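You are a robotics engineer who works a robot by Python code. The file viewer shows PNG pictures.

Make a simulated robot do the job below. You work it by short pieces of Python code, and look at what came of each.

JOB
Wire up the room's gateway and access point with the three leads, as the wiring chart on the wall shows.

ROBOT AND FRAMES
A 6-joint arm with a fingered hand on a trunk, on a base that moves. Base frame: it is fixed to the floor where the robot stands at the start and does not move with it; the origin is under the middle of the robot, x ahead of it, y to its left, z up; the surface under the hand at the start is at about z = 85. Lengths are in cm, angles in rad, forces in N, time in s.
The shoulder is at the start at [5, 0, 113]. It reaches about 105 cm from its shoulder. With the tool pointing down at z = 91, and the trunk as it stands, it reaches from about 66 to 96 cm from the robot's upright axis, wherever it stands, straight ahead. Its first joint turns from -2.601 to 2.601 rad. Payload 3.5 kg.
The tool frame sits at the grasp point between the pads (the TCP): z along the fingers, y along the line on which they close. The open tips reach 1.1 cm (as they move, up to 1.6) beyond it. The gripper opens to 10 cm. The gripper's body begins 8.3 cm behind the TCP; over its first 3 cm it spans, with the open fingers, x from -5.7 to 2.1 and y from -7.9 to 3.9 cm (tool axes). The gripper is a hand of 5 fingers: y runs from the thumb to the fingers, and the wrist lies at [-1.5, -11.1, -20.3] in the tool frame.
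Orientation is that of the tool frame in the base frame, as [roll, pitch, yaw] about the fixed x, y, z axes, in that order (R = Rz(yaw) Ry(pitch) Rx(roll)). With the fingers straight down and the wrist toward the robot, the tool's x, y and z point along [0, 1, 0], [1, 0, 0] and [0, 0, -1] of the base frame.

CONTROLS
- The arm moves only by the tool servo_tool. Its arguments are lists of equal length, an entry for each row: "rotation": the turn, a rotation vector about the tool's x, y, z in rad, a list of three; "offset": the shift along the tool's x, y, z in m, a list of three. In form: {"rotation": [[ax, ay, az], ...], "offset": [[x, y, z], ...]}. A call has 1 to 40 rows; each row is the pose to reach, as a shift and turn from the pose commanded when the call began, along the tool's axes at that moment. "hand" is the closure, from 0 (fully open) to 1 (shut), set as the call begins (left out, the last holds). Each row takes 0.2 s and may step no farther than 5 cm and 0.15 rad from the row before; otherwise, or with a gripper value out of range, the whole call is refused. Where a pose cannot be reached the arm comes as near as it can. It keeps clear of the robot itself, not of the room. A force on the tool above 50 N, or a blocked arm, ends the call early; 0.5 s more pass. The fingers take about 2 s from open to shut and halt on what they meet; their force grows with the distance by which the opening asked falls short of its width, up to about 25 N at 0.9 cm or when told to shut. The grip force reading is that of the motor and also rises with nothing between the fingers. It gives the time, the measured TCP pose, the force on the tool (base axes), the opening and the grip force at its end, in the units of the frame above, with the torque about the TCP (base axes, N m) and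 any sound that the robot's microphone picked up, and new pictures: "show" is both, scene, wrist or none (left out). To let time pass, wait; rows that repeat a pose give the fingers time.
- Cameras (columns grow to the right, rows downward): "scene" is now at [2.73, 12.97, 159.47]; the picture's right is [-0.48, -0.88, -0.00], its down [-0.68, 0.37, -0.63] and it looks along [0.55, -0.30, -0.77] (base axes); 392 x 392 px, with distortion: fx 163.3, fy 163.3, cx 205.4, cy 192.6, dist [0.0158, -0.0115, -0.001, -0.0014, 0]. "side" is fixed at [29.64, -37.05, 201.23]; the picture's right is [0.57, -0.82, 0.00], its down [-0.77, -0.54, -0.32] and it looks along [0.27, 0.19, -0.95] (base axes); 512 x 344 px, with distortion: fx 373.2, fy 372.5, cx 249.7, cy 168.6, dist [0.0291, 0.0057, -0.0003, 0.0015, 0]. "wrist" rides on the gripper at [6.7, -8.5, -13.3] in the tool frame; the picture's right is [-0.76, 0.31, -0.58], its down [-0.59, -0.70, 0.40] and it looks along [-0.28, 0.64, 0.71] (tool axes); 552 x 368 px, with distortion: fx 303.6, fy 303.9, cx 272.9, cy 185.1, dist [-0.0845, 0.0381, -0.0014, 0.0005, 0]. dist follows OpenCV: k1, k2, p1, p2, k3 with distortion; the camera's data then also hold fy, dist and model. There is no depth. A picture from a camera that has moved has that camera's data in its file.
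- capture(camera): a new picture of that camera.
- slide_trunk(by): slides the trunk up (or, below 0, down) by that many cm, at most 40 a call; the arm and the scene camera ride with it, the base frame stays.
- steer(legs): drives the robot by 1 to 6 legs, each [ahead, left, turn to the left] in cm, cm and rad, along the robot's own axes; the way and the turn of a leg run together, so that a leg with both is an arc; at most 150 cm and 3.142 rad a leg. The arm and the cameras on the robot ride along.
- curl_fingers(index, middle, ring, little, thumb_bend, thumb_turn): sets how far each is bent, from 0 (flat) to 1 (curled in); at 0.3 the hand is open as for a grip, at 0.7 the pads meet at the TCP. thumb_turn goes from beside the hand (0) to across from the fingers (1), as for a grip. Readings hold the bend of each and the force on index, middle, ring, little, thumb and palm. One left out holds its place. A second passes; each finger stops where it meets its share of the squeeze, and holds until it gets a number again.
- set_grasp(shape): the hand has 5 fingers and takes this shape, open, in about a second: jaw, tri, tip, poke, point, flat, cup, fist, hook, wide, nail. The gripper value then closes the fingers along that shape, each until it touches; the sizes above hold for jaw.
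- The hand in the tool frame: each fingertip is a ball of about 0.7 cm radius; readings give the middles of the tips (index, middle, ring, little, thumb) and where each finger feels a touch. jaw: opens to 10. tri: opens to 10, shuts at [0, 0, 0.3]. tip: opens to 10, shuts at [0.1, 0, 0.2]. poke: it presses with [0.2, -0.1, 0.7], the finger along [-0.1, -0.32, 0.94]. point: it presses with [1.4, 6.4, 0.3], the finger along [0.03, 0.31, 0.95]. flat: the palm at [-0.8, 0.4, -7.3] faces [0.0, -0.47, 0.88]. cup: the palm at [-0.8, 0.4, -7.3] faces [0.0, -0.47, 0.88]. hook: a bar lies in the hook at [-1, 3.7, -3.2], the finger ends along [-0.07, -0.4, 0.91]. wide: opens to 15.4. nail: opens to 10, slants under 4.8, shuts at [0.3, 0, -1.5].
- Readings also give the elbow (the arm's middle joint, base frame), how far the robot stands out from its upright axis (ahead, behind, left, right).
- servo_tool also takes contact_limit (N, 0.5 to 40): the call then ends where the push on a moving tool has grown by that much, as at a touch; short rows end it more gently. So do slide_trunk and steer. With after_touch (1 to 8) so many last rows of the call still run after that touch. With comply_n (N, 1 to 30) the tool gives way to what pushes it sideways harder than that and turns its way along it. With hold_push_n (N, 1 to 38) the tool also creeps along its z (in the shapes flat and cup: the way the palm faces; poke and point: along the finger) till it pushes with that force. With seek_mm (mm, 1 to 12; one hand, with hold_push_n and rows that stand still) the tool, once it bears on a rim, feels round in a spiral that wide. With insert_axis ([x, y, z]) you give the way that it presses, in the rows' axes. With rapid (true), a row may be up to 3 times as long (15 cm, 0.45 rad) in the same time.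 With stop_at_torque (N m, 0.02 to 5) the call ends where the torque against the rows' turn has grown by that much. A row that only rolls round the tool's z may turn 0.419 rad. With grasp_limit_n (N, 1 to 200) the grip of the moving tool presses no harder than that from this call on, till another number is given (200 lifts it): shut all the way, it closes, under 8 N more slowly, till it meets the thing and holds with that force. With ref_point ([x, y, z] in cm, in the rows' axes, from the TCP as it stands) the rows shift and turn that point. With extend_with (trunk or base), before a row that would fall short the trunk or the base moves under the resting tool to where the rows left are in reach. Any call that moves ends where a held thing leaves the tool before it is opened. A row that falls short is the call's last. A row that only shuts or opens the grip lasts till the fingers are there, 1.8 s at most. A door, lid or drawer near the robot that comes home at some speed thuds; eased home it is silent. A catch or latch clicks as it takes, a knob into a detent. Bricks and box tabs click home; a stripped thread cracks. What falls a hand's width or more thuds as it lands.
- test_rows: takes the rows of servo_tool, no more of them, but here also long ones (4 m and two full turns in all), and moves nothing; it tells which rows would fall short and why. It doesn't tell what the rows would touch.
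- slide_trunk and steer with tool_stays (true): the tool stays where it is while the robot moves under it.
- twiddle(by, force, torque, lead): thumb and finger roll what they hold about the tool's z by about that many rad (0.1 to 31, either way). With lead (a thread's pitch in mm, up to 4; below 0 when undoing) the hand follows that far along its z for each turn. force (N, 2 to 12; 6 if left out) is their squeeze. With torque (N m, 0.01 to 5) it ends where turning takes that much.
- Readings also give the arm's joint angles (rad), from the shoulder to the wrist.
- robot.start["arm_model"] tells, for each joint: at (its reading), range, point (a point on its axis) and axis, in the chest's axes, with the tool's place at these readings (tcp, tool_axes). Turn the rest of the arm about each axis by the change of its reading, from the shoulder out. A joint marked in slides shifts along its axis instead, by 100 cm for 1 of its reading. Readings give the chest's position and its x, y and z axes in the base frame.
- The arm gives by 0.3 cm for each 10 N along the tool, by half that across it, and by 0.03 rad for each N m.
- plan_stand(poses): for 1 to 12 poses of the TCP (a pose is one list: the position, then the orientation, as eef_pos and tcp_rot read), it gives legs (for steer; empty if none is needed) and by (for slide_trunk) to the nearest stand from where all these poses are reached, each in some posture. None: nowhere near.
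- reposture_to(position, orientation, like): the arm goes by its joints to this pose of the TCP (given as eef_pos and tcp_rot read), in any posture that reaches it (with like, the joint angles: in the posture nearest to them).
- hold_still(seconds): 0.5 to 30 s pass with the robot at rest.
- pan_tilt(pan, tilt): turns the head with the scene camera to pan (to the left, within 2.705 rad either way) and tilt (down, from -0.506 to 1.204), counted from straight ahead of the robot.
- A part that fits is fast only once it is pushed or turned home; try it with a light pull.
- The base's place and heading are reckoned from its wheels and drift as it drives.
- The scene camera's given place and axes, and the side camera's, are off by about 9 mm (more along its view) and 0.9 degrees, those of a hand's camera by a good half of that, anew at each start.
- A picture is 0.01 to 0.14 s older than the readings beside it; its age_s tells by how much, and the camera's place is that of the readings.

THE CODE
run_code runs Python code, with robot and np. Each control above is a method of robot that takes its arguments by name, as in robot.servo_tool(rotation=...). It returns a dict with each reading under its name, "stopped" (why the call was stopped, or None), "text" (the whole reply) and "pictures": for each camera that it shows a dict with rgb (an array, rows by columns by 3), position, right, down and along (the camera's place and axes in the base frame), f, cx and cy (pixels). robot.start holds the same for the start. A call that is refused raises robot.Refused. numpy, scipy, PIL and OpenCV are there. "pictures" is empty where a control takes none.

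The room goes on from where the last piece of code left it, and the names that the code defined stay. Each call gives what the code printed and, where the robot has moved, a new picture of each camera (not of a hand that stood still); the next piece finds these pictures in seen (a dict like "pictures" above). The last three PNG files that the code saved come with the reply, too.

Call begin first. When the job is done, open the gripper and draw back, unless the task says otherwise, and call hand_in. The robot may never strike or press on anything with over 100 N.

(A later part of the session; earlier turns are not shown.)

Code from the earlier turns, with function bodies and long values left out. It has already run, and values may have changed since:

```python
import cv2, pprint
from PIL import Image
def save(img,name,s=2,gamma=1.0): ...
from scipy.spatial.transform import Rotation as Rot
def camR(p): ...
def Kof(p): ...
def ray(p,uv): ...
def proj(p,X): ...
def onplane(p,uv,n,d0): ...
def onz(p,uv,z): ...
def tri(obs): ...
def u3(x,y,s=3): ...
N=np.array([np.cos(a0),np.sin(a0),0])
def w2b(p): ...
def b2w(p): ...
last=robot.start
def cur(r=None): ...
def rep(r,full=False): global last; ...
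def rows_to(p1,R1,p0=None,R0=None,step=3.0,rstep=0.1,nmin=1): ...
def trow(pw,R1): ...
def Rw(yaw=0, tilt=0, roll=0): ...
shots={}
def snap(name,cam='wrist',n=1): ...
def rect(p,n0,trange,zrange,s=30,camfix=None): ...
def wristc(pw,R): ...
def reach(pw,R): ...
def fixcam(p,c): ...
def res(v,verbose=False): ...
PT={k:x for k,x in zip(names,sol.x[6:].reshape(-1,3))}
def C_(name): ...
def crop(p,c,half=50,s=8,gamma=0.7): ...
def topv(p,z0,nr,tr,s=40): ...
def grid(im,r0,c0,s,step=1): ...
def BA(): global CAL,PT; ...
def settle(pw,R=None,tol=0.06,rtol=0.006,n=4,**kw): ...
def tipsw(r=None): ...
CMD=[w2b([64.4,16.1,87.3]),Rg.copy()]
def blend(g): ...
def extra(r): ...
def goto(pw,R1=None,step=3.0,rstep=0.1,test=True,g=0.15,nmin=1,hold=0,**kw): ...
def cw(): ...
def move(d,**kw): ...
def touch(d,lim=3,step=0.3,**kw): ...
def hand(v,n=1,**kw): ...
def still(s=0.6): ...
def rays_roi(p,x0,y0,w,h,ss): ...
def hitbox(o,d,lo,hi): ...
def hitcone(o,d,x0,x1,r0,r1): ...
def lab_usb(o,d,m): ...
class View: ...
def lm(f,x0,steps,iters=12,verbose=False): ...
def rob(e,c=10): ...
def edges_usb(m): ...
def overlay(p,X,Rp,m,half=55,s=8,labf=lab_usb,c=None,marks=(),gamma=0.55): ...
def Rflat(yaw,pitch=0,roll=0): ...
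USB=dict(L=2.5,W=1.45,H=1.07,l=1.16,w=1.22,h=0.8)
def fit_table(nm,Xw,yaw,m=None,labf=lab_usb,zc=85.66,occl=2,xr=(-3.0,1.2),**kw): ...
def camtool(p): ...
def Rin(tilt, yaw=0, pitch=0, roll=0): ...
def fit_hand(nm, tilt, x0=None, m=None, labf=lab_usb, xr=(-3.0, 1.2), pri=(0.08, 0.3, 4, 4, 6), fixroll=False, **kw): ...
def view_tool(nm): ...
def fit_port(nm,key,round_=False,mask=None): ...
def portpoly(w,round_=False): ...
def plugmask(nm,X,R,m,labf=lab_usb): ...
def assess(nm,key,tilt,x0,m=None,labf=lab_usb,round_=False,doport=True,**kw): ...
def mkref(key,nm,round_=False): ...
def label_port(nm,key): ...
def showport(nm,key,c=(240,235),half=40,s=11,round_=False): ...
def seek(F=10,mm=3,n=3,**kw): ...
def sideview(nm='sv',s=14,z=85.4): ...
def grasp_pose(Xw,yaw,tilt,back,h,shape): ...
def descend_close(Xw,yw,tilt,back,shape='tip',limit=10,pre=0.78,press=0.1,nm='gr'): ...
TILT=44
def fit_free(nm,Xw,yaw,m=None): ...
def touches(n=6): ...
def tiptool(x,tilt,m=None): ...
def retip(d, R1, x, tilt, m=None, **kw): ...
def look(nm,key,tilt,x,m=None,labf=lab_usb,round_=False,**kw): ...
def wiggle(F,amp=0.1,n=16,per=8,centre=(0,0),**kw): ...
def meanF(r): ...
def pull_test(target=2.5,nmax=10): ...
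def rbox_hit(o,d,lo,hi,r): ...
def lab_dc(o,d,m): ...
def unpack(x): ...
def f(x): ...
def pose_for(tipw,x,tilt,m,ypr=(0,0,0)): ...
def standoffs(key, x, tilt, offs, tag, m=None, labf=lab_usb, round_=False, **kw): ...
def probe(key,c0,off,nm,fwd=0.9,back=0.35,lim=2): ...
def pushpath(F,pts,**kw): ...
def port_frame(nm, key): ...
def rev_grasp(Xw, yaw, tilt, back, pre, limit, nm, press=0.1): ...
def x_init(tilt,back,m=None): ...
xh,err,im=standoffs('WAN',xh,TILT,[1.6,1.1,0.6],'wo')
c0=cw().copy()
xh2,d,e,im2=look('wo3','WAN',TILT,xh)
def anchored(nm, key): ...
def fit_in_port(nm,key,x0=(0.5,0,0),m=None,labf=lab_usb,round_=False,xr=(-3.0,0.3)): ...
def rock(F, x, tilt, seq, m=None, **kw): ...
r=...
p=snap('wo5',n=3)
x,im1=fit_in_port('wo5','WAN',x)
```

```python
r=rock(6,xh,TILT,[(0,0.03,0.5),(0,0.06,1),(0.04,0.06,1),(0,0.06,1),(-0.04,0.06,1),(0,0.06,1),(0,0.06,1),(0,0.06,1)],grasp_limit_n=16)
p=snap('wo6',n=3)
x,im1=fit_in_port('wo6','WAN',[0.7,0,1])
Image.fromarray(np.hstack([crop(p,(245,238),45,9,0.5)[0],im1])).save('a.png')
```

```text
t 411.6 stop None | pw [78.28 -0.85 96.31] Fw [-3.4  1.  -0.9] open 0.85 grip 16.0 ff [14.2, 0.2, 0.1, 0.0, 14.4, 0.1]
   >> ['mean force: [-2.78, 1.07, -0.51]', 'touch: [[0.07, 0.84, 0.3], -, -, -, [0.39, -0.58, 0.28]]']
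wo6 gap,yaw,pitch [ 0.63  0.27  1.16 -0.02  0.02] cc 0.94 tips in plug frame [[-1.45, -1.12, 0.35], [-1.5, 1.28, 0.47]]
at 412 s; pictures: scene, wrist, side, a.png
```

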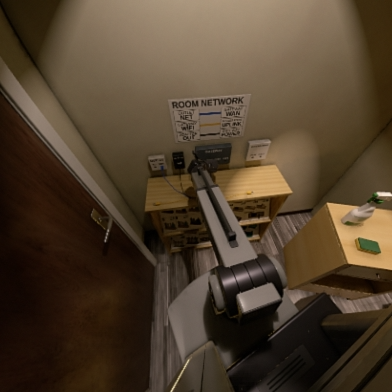

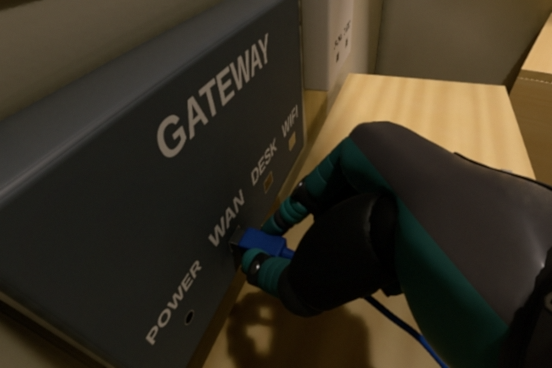

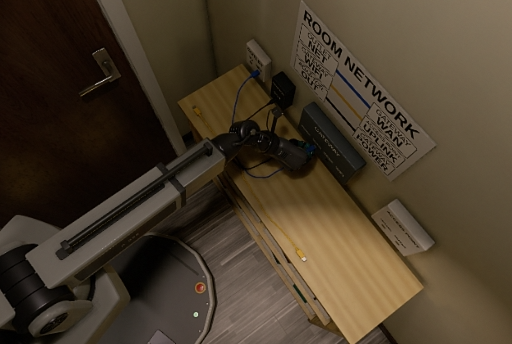

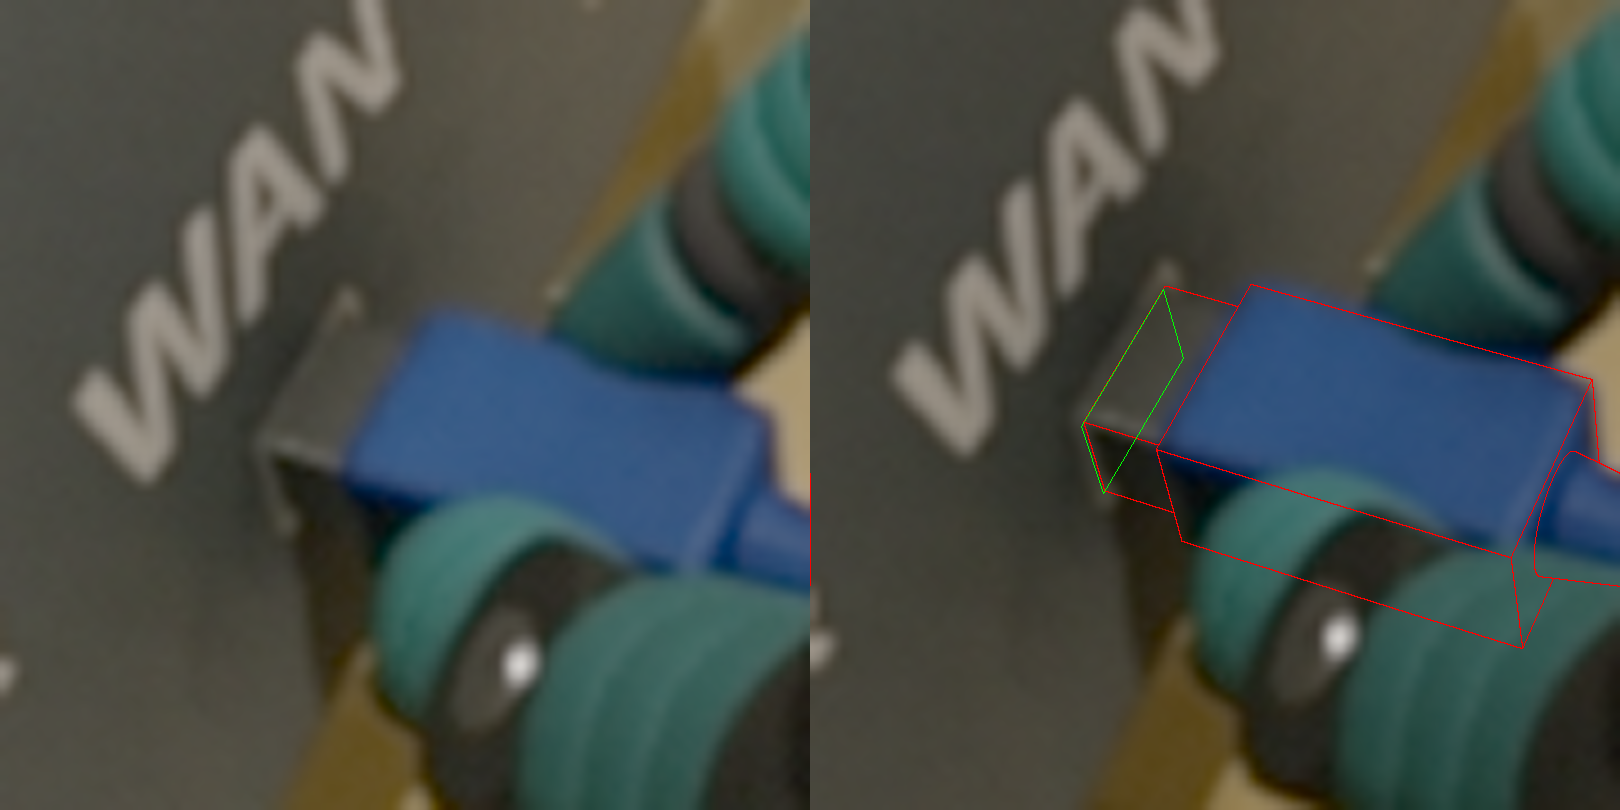

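```python
def regrip(nm,key,x,pre=0.76,limit=20,back=1.65,m=None,labf=lab_usb,round_=False):
    move([-0.08,0,0],g=0)
    hand(pre,3)
    p=snap(nm+'a',n=2); x,im0=fit_in_port(nm+'a',key,x,m,labf,round_)
    w=b2w(PT[key]); q,sh,c=anchored(nm+'a',key); pt,Rt=view_tool(nm+'a')
    R=Rw(0,41,0); est=0.5*(b2w(pt+sh)+cw())   # where the tool is, relative to the known port
    tgt=w-[x[0]+back,0,0.04]-b2w(R@np.array([0.07,0.02,0.28]))
    d=tgt-est; print('regrip shift',d.round(2)); assert np.abs(d).max()<0.8 and x[0]<0.9
    goto(cw()+d,R,step=0.3,rstep=0.03,g=0,hold=2)
    r=hand(1.0,6,grasp_limit_n=limit); print(r['fingertips'])
    p=snap(nm+'b',n=2); x,im1=fit_in_port(nm+'b',key,x,m,labf,round_)
    return x,np.hstack([im0,im1])
x,im=regrip('wo7','WAN',x); Image.fromarray(im).save('a.png')
```

```text
t 411.9 stop None | pw [78.27 -0.85 96.31] Fw [-2.9  0.7  0.2] open 0.85 grip 15.5 ff [14.3, 0.1, 0.0, 0.0, 14.4, 0.0]
   >> ['touch: [[0.06, 0.92, 0.24], -, -, -, [0.33, -0.66, 0.29]]']
t 413.6 stop None | pw [78.31 -0.76 96.36] Fw [-0.6  0.6  0.4] open 2.61 grip 0.2 ff [0.1, 0.1, 0.0, 0.0, 0.0, 0.0]
   >> ['mean force: [-0.85, 0.46, -0.25]']
wo7a gap,yaw,pitch [ 0.65 -0.72  1.17 -0.02  0.02] cc 0.92 tips in plug frame [[-1.26, -1.78, 0.14], [-1.64, 1.98, 0.2]]
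regrip shift [-0.14 -0.1  -0.26]
t 414.9 stop None | pw [78.13 -0.81 96.05] Fw [-0.1  0.4  0.3] open 2.62 grip 0.1 ff [0.0, 0.0, 0.0, 0.1, 0.0, 0.1]
   >> ['mean force: [0.07, -0.21, 0.2]']
t 417.5 stop None | pw [78.09 -0.78 96.08] Fw [-0.3  0.6  0.3] open 1.14 grip 20.4 ff [16.9, 0.1, 0.1, 0.0, 17.5, 0.1]
   >> ['mean force: [-0.24, 0.37, 0.1]', 'touch: [[0.1, 1.0, 0.27], -, -, -, [0.0, -0.52, 0.11]]']
[[0.04, 1.37, 0.39], [-0.85, -1.6, -4.82], [-2.28, -2.01, -5.58], [-3.15, -1.72, -6.32], [0.01, -0.93, 0.18]]
wo7b gap,yaw,pitch [ 0.68  4.09  0.97 -0.03  0.02] cc 0.93 tips in plug frame [[-1.71, -1.07, -0.04], [-1.71, 1.24, 0.1]]
at 418 s; pictures: scene, wrist, side, a.png
```

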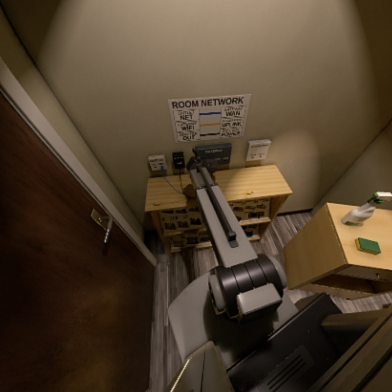

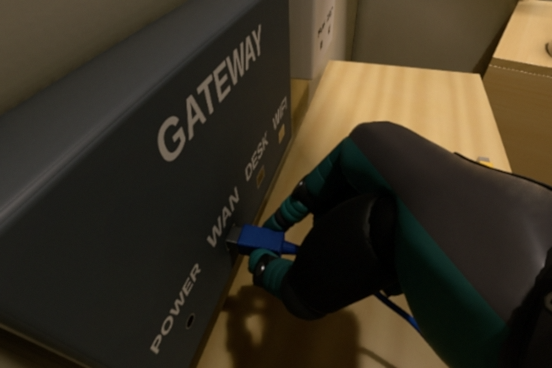

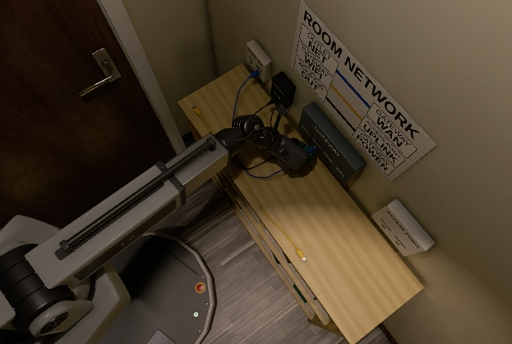

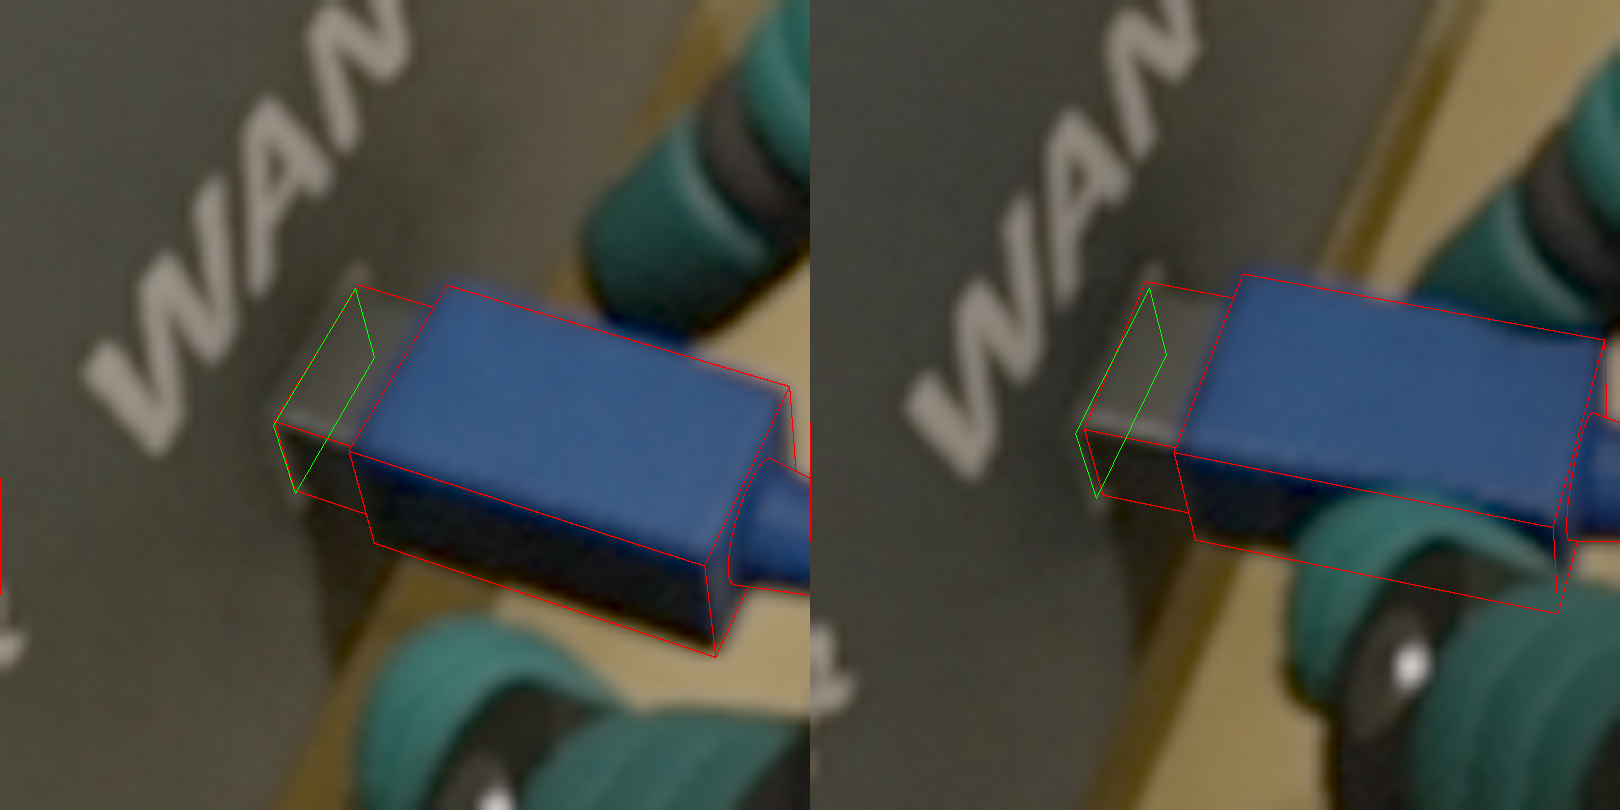

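```python
move([0,0.17,0.03],g=0,hold=2)
r=wiggle(14,0.06,n=12,per=6); print(r['fingertips'])
p=snap('wo8',n=3)
x,im1=fit_in_port('wo8','WAN',[0.1,0,1])
Image.fromarray(np.hstack([crop(p,(245,238),45,9,0.5)[0],im1])).save('a.png')
```

```text
t 418.2 stop None | pw [78.17 -0.98 96.11] Fw [-0.5  0.4  0.1] open 1.14 grip 20.1 ff [17.3, 0.0, 0.0, 0.0, 16.7, 0.0]
   >> ['mean force: [0.12, -0.47, 0.28]', 'touch: [[0.13, 1.05, 0.23], -, -, -, [0.15, -0.38, 0.22]]']
t 421.3 stop None | pw [78.68 -0.83 96.11] Fw [-11.1   1.1  -0.5] open 1.13 grip 19.8 ff [17.8, 0.1, 0.0, 0.0, 18.5, 0.1]
   >> ['mean force: [-11.94, 2.96, 0.05]', 'touch: [[0.03, 1.09, 0.32], -, -, -, [0.02, -0.39, 0.07]]']
[[0.03, 1.58, 0.25], [-0.84, -1.52, -4.88], [-2.29, -1.85, -5.47], [-3.15, -1.72, -6.32], [-0.05, -0.91, 0.06]]
wo8 gap,yaw,pitch [ 0.25  3.92 -0.1  -0.03  0.02] cc 0.91 tips in plug frame [[-1.68, -1.2, 0.1], [-1.69, 1.3, 0.2]]
at 421 s; pictures: scene, wrist, side, a.png
```

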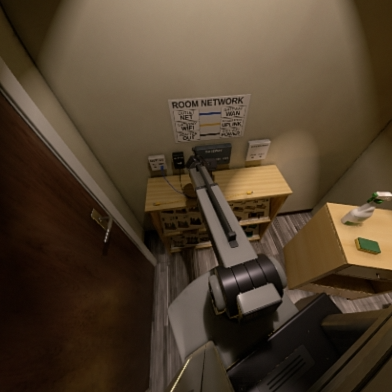

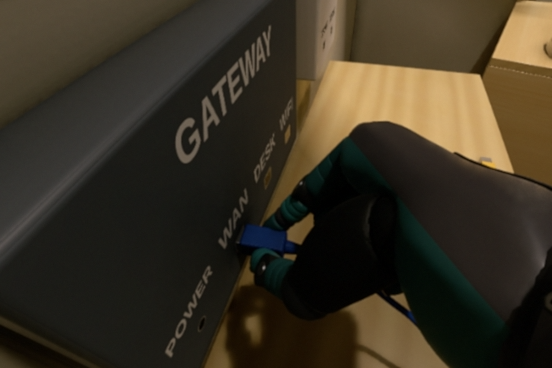

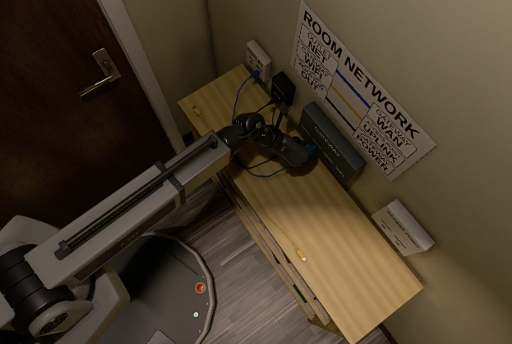

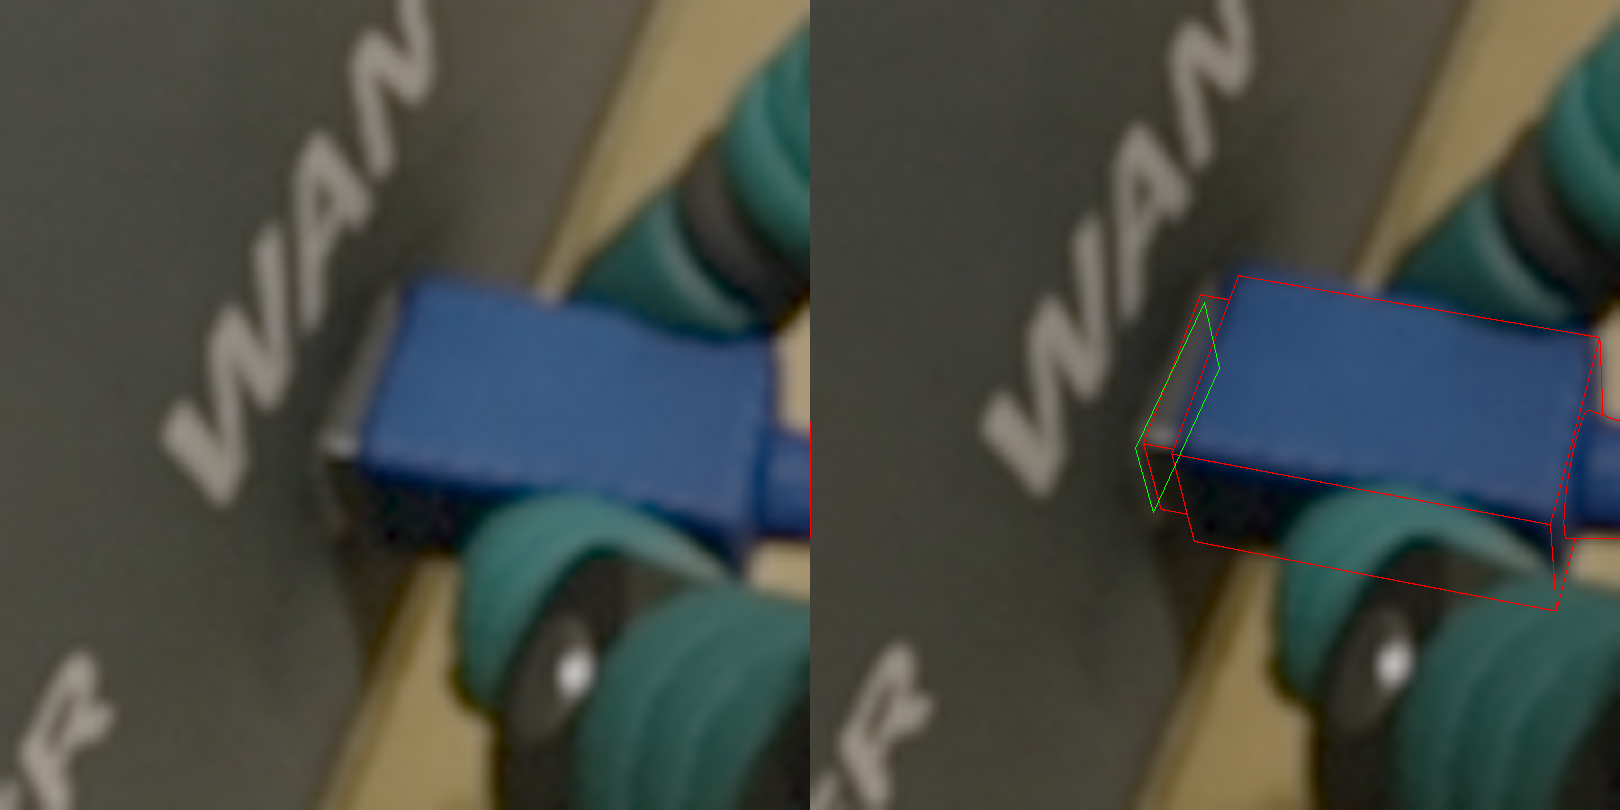

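```python
import inspect
print(cw())
```

```text
[78.959 -0.721 96.013]
at 421 s; pictures: none, as the robot has not moved
```

```python
r=wiggle(15,0.06,n=12,per=6,centre=(0.12,0))
r=still(0.5)
p=snap('wanA',n=3); x,im=fit_in_port('wanA','WAN',(0.2,2,0))
save(im,'a.png')
```

```text
t 424.5 stop None | pw [79.02 -0.62 96.23] Fw [-15.8  -0.1  -0.8] open 1.13 grip 19.8 ff [17.7, 0.0, 0.0, 0.1, 17.6, 0.1]
   >> ['mean force: [-14.66, 4.94, -0.19]', 'touch: [[0.05, 1.12, 0.41], -, -, -, [-0.01, -0.4, 0.09]]', 'heard: snap']
t 425.0 stop None | pw [79.01 -0.61 96.24] Fw [-15.3   0.1   0.4] open 1.05 grip 19.6 ff [17.3, 0.0, 0.1, 0.0, 17.7, 0.1]
   >> ['mean force: [-14.61, 5.27, -0.19]', 'touch: [[0.06, 1.11, 0.28], -, -, -, [0.07, -0.37, 0.18]]']
wanA gap,yaw,pitch [ 0.    1.63  1.03 -0.03  0.02] cc 0.90 tips in plug frame [[-1.62, -1.2, 0.14], [-1.66, 1.18, 0.18]]
at 425 s; pictures: scene, wrist, side, a.png
```

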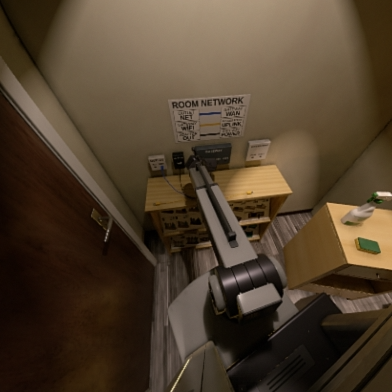

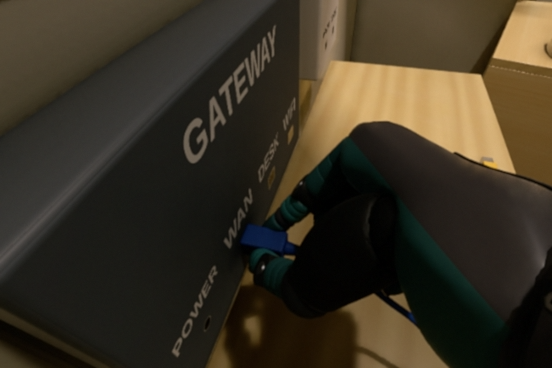

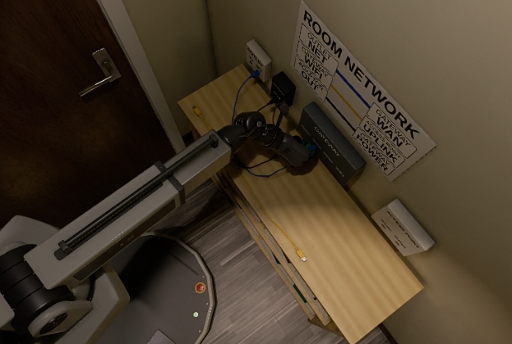

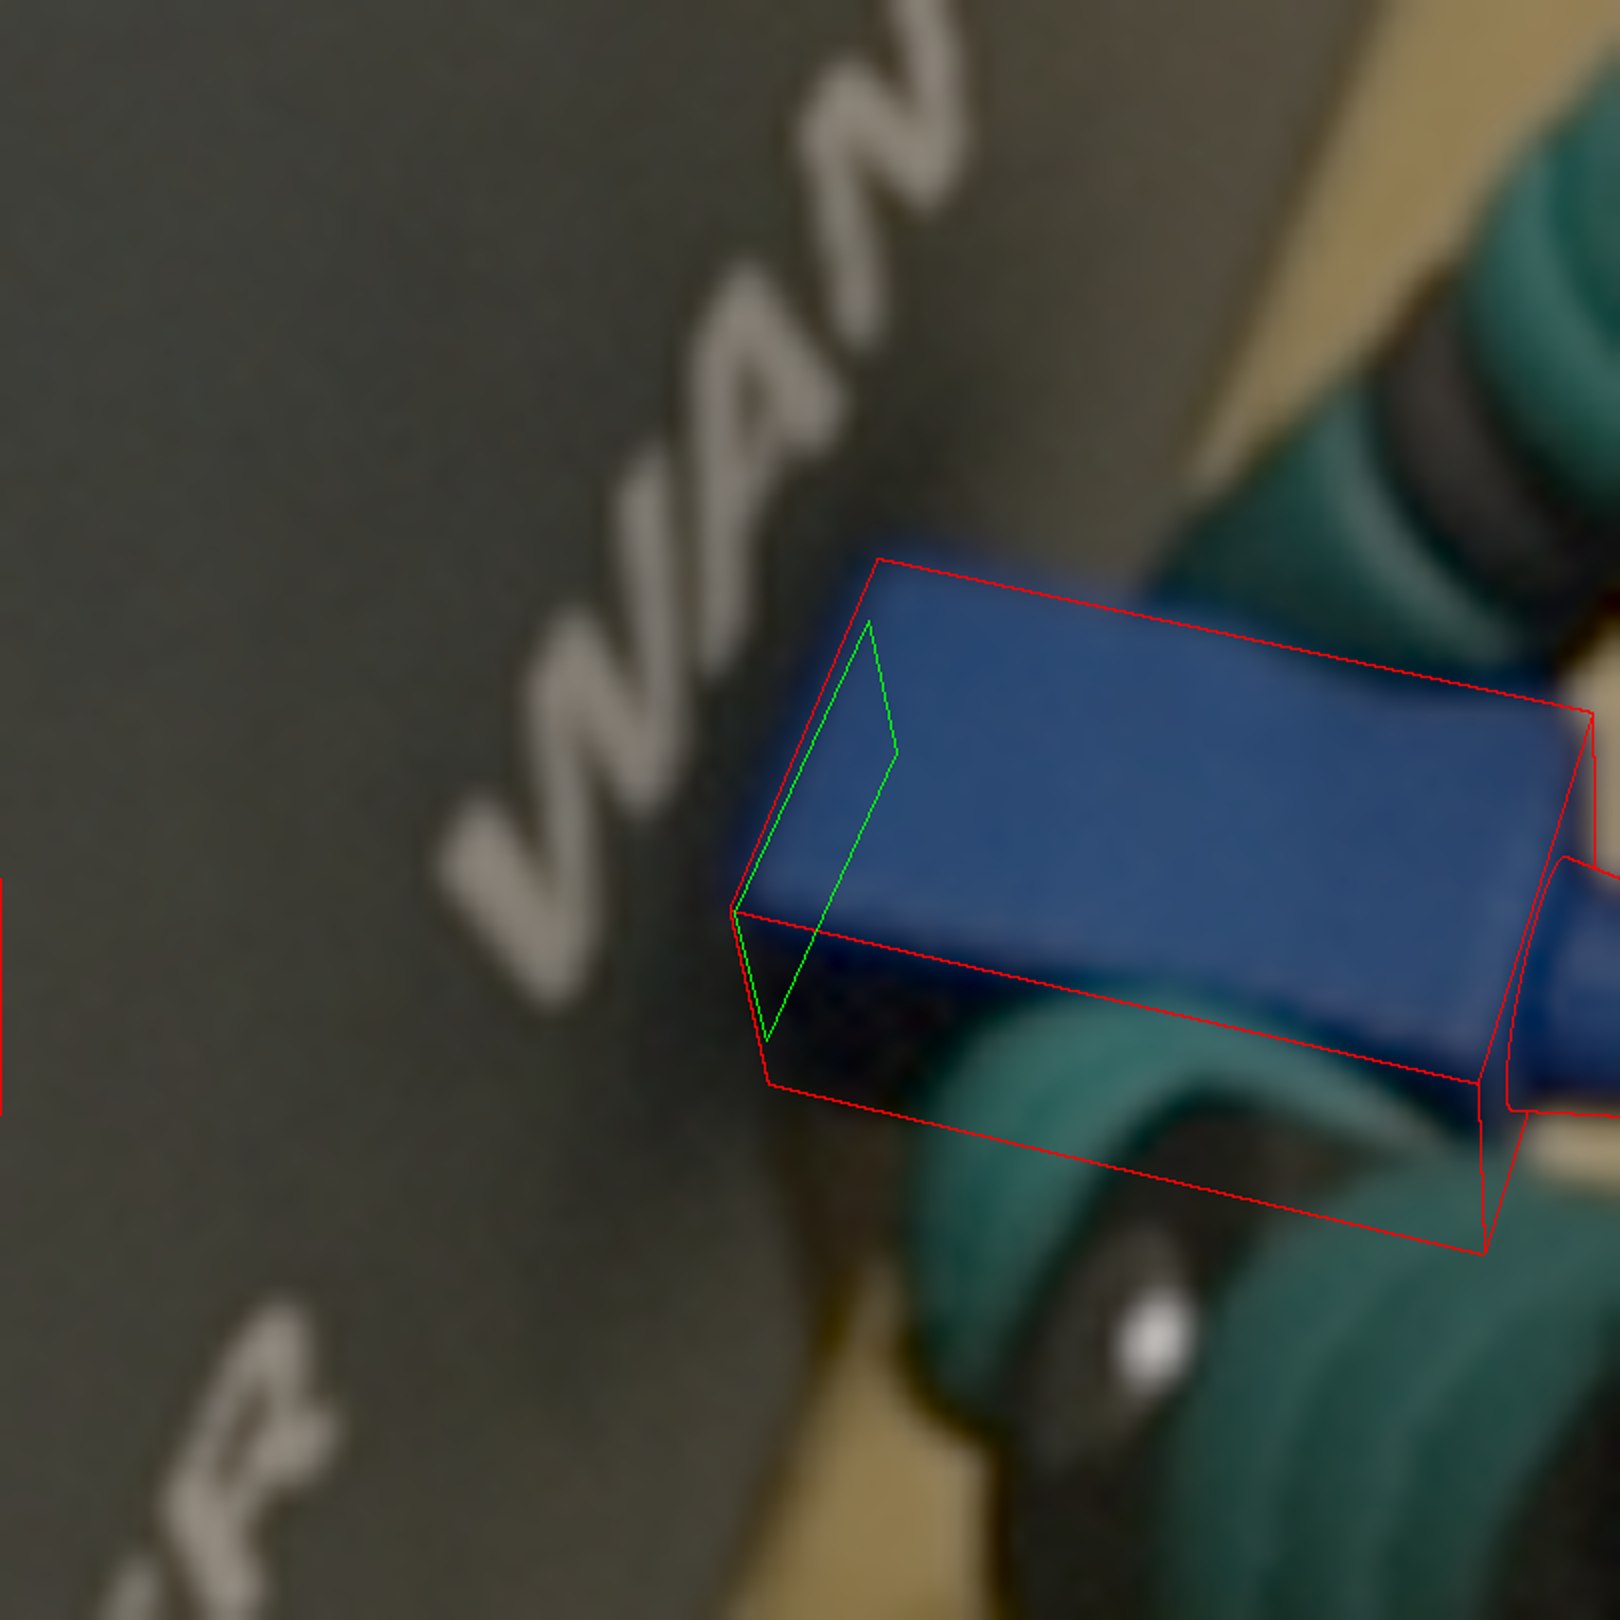

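```python
r=pull_test()
p=snap('wanB',n=3); x,im=fit_in_port('wanB','WAN',(0.05,1,0))
move([0.06,0,0],g=0); hand(0.72,4); move([-0.5,0,3],step=0.5); move([-4,0,3],step=1)
p=snap('wanC',n=3); x,im2=fit_in_port('wanC','WAN',(0.05,1,0))
save(np.hstack([im,im2])[::2,::2],'a.png')
```

```text
t 425.5 stop None | pw [79.01 -0.61 96.24] Fw [-15.    0.7   0.3] open 1.05 grip 20.5 ff [17.3, 0.1, 0.1, 0.0, 17.6, 0.0]
   >> ['mean force: [-14.75, 5.23, 0.08]', 'touch: [[0.14, 1.09, 0.36], -, -, -, [0.08, -0.39, 0.19]]']
t 426.4 stop None | pw [79.   -0.61 96.09] Fw [-11.6  -0.6   0.2] open 1.04 grip 20.4 ff [17.4, 0.1, 0.0, 0.0, 17.2, 0.0]
   >> ['mean force: [-10.84, 3.4, -0.32]', 'touch: [[0.08, 1.12, 0.29], -, -, -, [-0.08, -0.43, 0.16]]']
t 427.3 stop None | pw [78.98 -0.6  96.08] Fw [-10.2  -0.3  -0.4] open 1.04 grip 19.5 ff [17.4, 0.0, 0.0, 0.1, 17.1, 0.0]
   >> ['mean force: [-9.63, 2.8, -0.2]', 'touch: [[0.09, 1.11, 0.25], -, -, -, [0.0, -0.41, 0.16]]']
t 428.2 stop None | pw [78.9  -0.73 96.14] Fw [-7.2  0.8 -0.2] open 1.0 grip 20.0 ff [16.6, 0.1, 0.0, 0.1, 17.5, 0.0]
   >> ['mean force: [-5.85, 2.93, -0.02]', 'touch: [[0.1, 1.03, 0.24], -, -, -, [0.11, -0.53, 0.17]]']
t 429.1 stop None | pw [78.84 -0.73 96.15] Fw [-2.9  0.6 -0.3] open 1.01 grip 20.2 ff [16.5, 0.1, 0.0, 0.1, 16.7, 0.0]
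   >> ['mean force: [-2.91, 1.26, 0.0]', 'touch: [[0.13, 1.05, 0.31], -, -, -, [0.05, -0.55, 0.25]]']
t 430.0 stop None | pw [78.62 -0.56 96.07] Fw [ 0.4 -0.1  1.8] open 1.02 grip 20.1 ff [16.9, 0.0, 0.1, 0.0, 16.9, 0.0]
   >> ['mean force: [0.14, -0.51, 0.66]', 'touch: [[0.09, 1.02, 0.28], -, -, -, [0.19, -0.47, 0.2]]']
t 431.0 stop None | pw [78.62 -0.56 96.07] Fw [ 0.2 -0.   0.5] open 1.02 grip 20.0 ff [17.2, 0.0, 0.1, 0.1, 17.5, 0.1]
   >> ['mean force: [0.55, 0.01, 1.03]', 'touch: [[0.13, 1.03, 0.3], -, -, -, [0.21, -0.49, 0.24]]']
t 431.9 stop None | pw [78.62 -0.56 96.07] Fw [2.  0.1 0.3] open 1.02 grip 20.0 ff [17.4, 0.0, 0.0, 0.1, 17.2, 0.0]
   >> ['mean force: [1.45, -0.66, 0.68]', 'touch: [[0.08, 1.02, 0.23], -, -, -, [0.16, -0.48, 0.23]]']
t 432.8 stop None | pw [78.64 -0.57 96.07] Fw [ 2.8 -1.1  0.6] open 1.03 grip 20.1 ff [17.5, 0.0, 0.0, 0.1, 17.2, 0.1]
   >> ['mean force: [1.84, -1.21, 0.64]', 'touch: [[0.11, 1.06, 0.35], -, -, -, [0.15, -0.34, 0.27]]']
t 433.7 stop None | pw [78.64 -0.57 96.07] Fw [2.8 0.2 0.7] open 1.04 grip 19.7 ff [17.6, 0.1, 0.0, 0.1, 17.3, 0.0]
   >> ['mean force: [2.11, -1.26, 0.45]', 'touch: [[0.06, 1.01, 0.24], -, -, -, [0.14, -0.39, 0.22]]']
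t 434.6 stop None | pw [78.59 -0.58 96.05] Fw [ 3.7 -1.2  0.5] open 1.44 grip 20.0 ff [18.3, 0.1, 0.0, 0.1, 17.2, 0.0]
   >> ['mean force: [3.23, -2.32, 0.36]', 'touch: [[0.2, 1.06, 0.28], -, -, -, [0.13, -0.56, 0.18]]']
pull [ 3.828 -1.079  0.36 ]
wanB gap,yaw,pitch [ 0.02  0.9   1.67 -0.02  0.01] cc 0.94 tips in plug frame [[-1.79, -1.02, 0.09], [-1.8, 1.23, 0.11]]
t 434.9 stop None | pw [78.59 -0.58 96.05] Fw [ 3.3 -1.1 -0.2] open 1.45 grip 20.0 ff [18.4, 0.1, 0.0, 0.0, 17.2, 0.0]
   >> ['touch: [[0.15, 0.96, 0.31], -, -, -, [0.12, -0.48, 0.18]]']
t 437.2 stop None | pw [78.56 -0.57 96.07] Fw [-0.4 -0.9 -0.3] open 3.2 grip 0.0 ff [0.0, 0.0, 0.0, 0.0, 0.0, 0.1]
   >> ['mean force: [0.71, -0.32, 0.07]']
t 439.0 stop None | pw [78.13 -0.6  99.14] Fw [-0.1 -0.8  0.4] open 3.2 grip 0.0 ff [0.0, 0.1, 0.0, 0.0, 0.0, 0.1]
t 440.6 stop None | pw [ 73.99  -0.46 102.09] Fw [-0.8 -0.1 -0.3] open 3.2 grip 0.0 ff [0.1, 0.0, 0.1, 0.0, 0.1, 0.0]
wanC gap,yaw,pitch [ 0.02  1.22  2.7  -0.02  0.01] cc 0.94 tips in plug frame [[-6.29, -1.39, 6.37], [-6.24, 2.84, 6.33]]
at 441 s; pictures: scene, wrist, side, a.png
```

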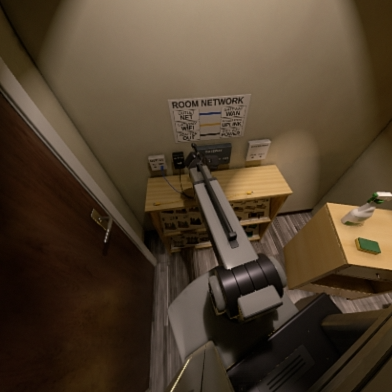

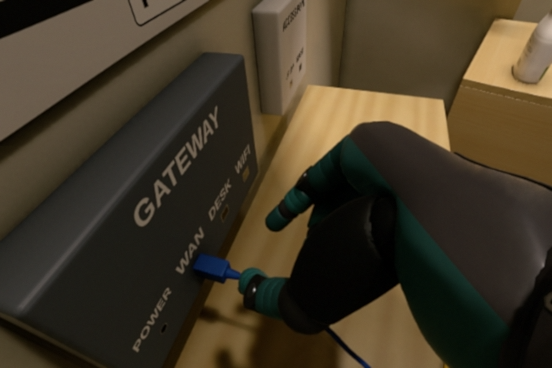

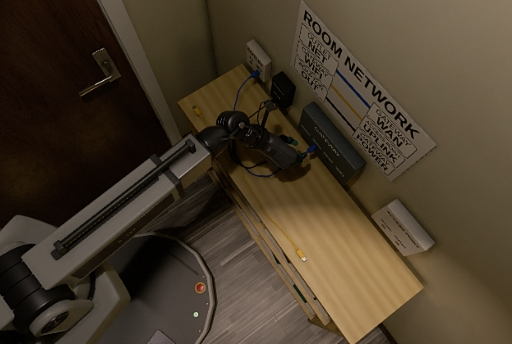

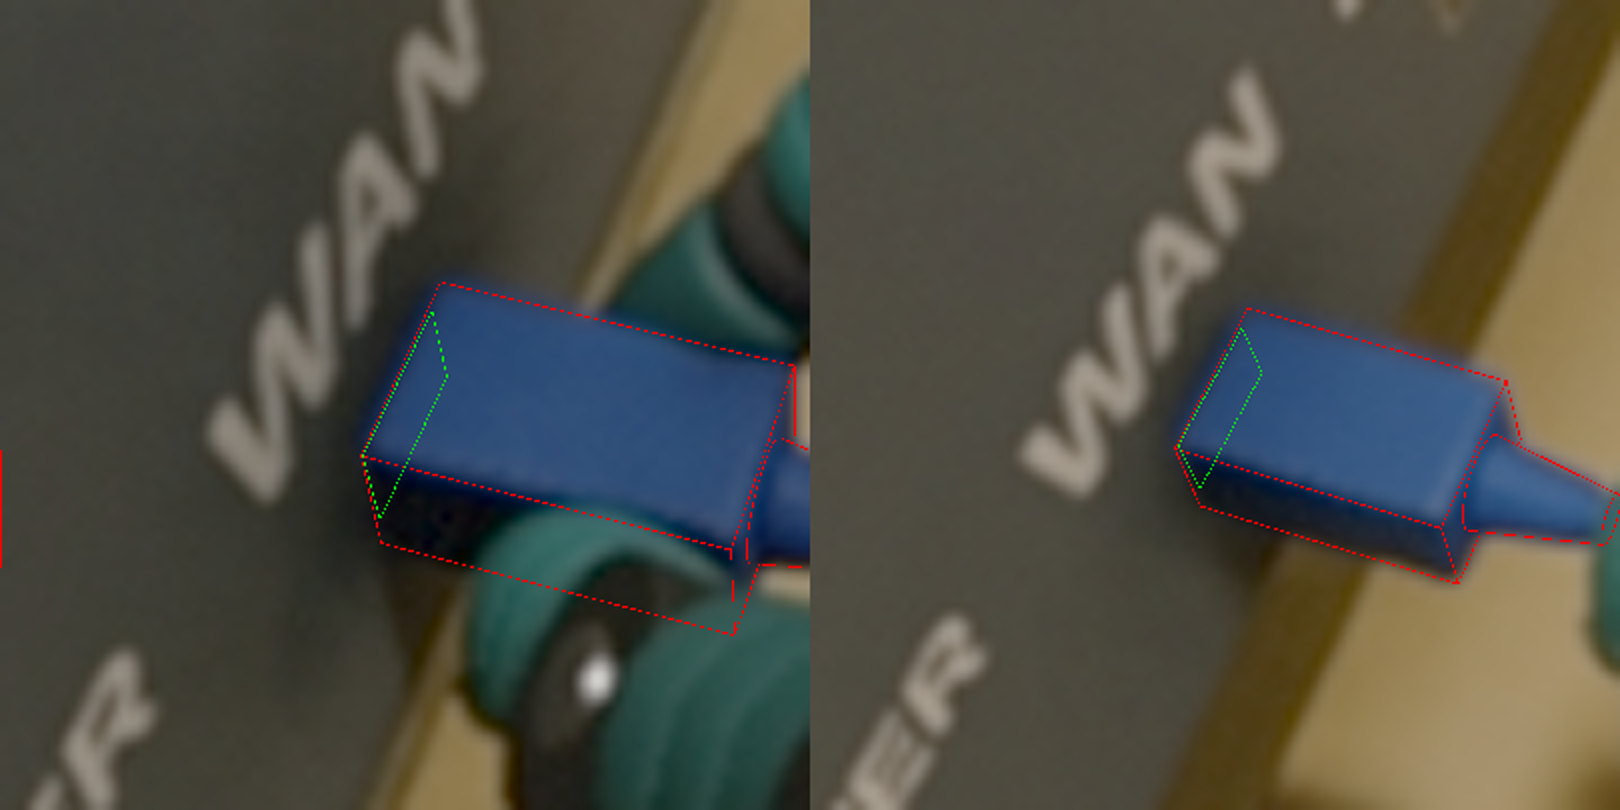

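```python
move([-3,0,7],step=2)
goto([69,-24,109],step=3,hold=2)
im=sideview(); save(im,'a.png')
p=snap('ov1',n=2); save(p['rgb'],'b.png')
print(last['text'])
```

```text
t 441.9 stop None | pw [ 71.25  -0.42 109.2 ] Fw [ 0.9 -0.6 -0.1] open 3.2 grip 0.0 ff [0.1, 0.0, 0.0, 0.1, 0.0, 0.1]
t 444.6 stop None | pw [ 69.14 -24.11 109.17] Fw [-0.4 -0.3  0.2] open 3.2 grip 0.1 ff [0.0, 0.0, 0.0, 0.1, 0.0, 0.1]
   >> ['mean force: [0.15, -0.14, 0.17]']
t: 444.6
eef_pos: [56.77, -46.24, 109.17]
tcp_rot: [-3.141, -0.719, -0.346]
wrist_force: [-0.5, -0.1, 0.2]
mean force: [0.15, -0.14, 0.17]
wrist_torque: [0.03, -0.06, 0.0]
opening: 3.2
grip_force: 0.1
shape: tip
bend: [0.58, 0.91, 0.94, 0.96, 0.59, 1.0]
finger forces: [0.0, 0.0, 0.0, 0.1, 0.0, 0.1]
fingertips: [[0.01, 2.05, 0.27], [-0.85, -1.22, -3.1], [-2.35, -1.7, -4.09], [-3.35, -1.59, -4.91], [-0.04, -2.18, 0.28]]
joint angles: [0.635, 1.618, 0.0, 0.042, -0.595, -0.867, 1.742]
elbow: [38.79, -25.05, 123.0]
joints allow a turn about the tool's z of: [1.92, -0.698]
trunk travel left (down, up): [-70.5, 0.5]
robot x, y, heading: [-0.07, -0.1, 0.001]
stands out: [59.0, 31.0, 31.0, 49.6]
chest position: [-0.02, -0.01, 121.0]
chest axes: [[1.0, 0.0, 0.0009], [0.0, 1.0, 0.0001], [-0.0009, -0.0001, 1.0]]
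head pan, tilt: [-0.503, 0.887]
at 445 s; pictures: scene, wrist, side, b.png
```

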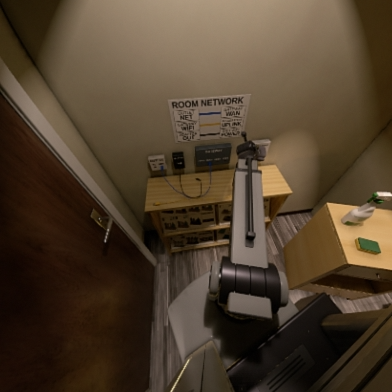

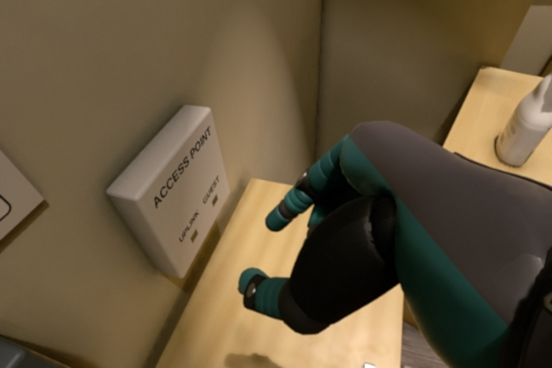

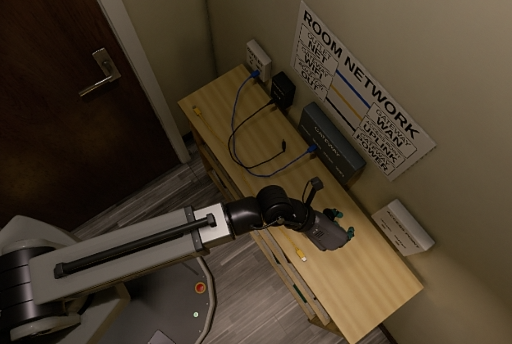

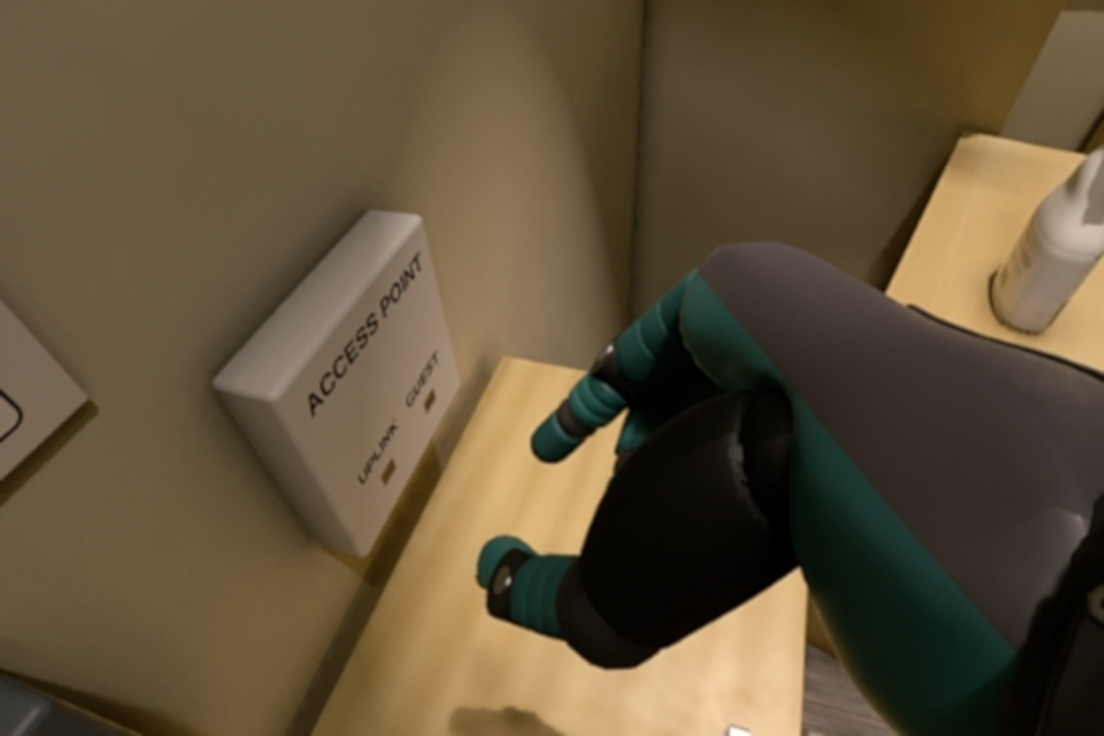

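View a.png

```text
The path a.png is not an absolute path, it should start with `/`. Maybe you meant /a.png?
```

```python
im=sideview(); print(im.shape); Image.fromarray(np.clip(im,0,255).astype(np.uint8)).save('sv.png')
p=shots['sv']; c=p['rgb'][70:280,170:340]; c=cv2.resize(c,None,fx=6,fy=6,interpolation=cv2.INTER_CUBIC); Image.fromarray(np.clip((c/255).clip(0,1)**0.6*255,0,255).astype(np.uint8)).save('sv2.png')
```

```text
(602, 1428, 3)
at 445 s; pictures: sv.png, sv2.png
```

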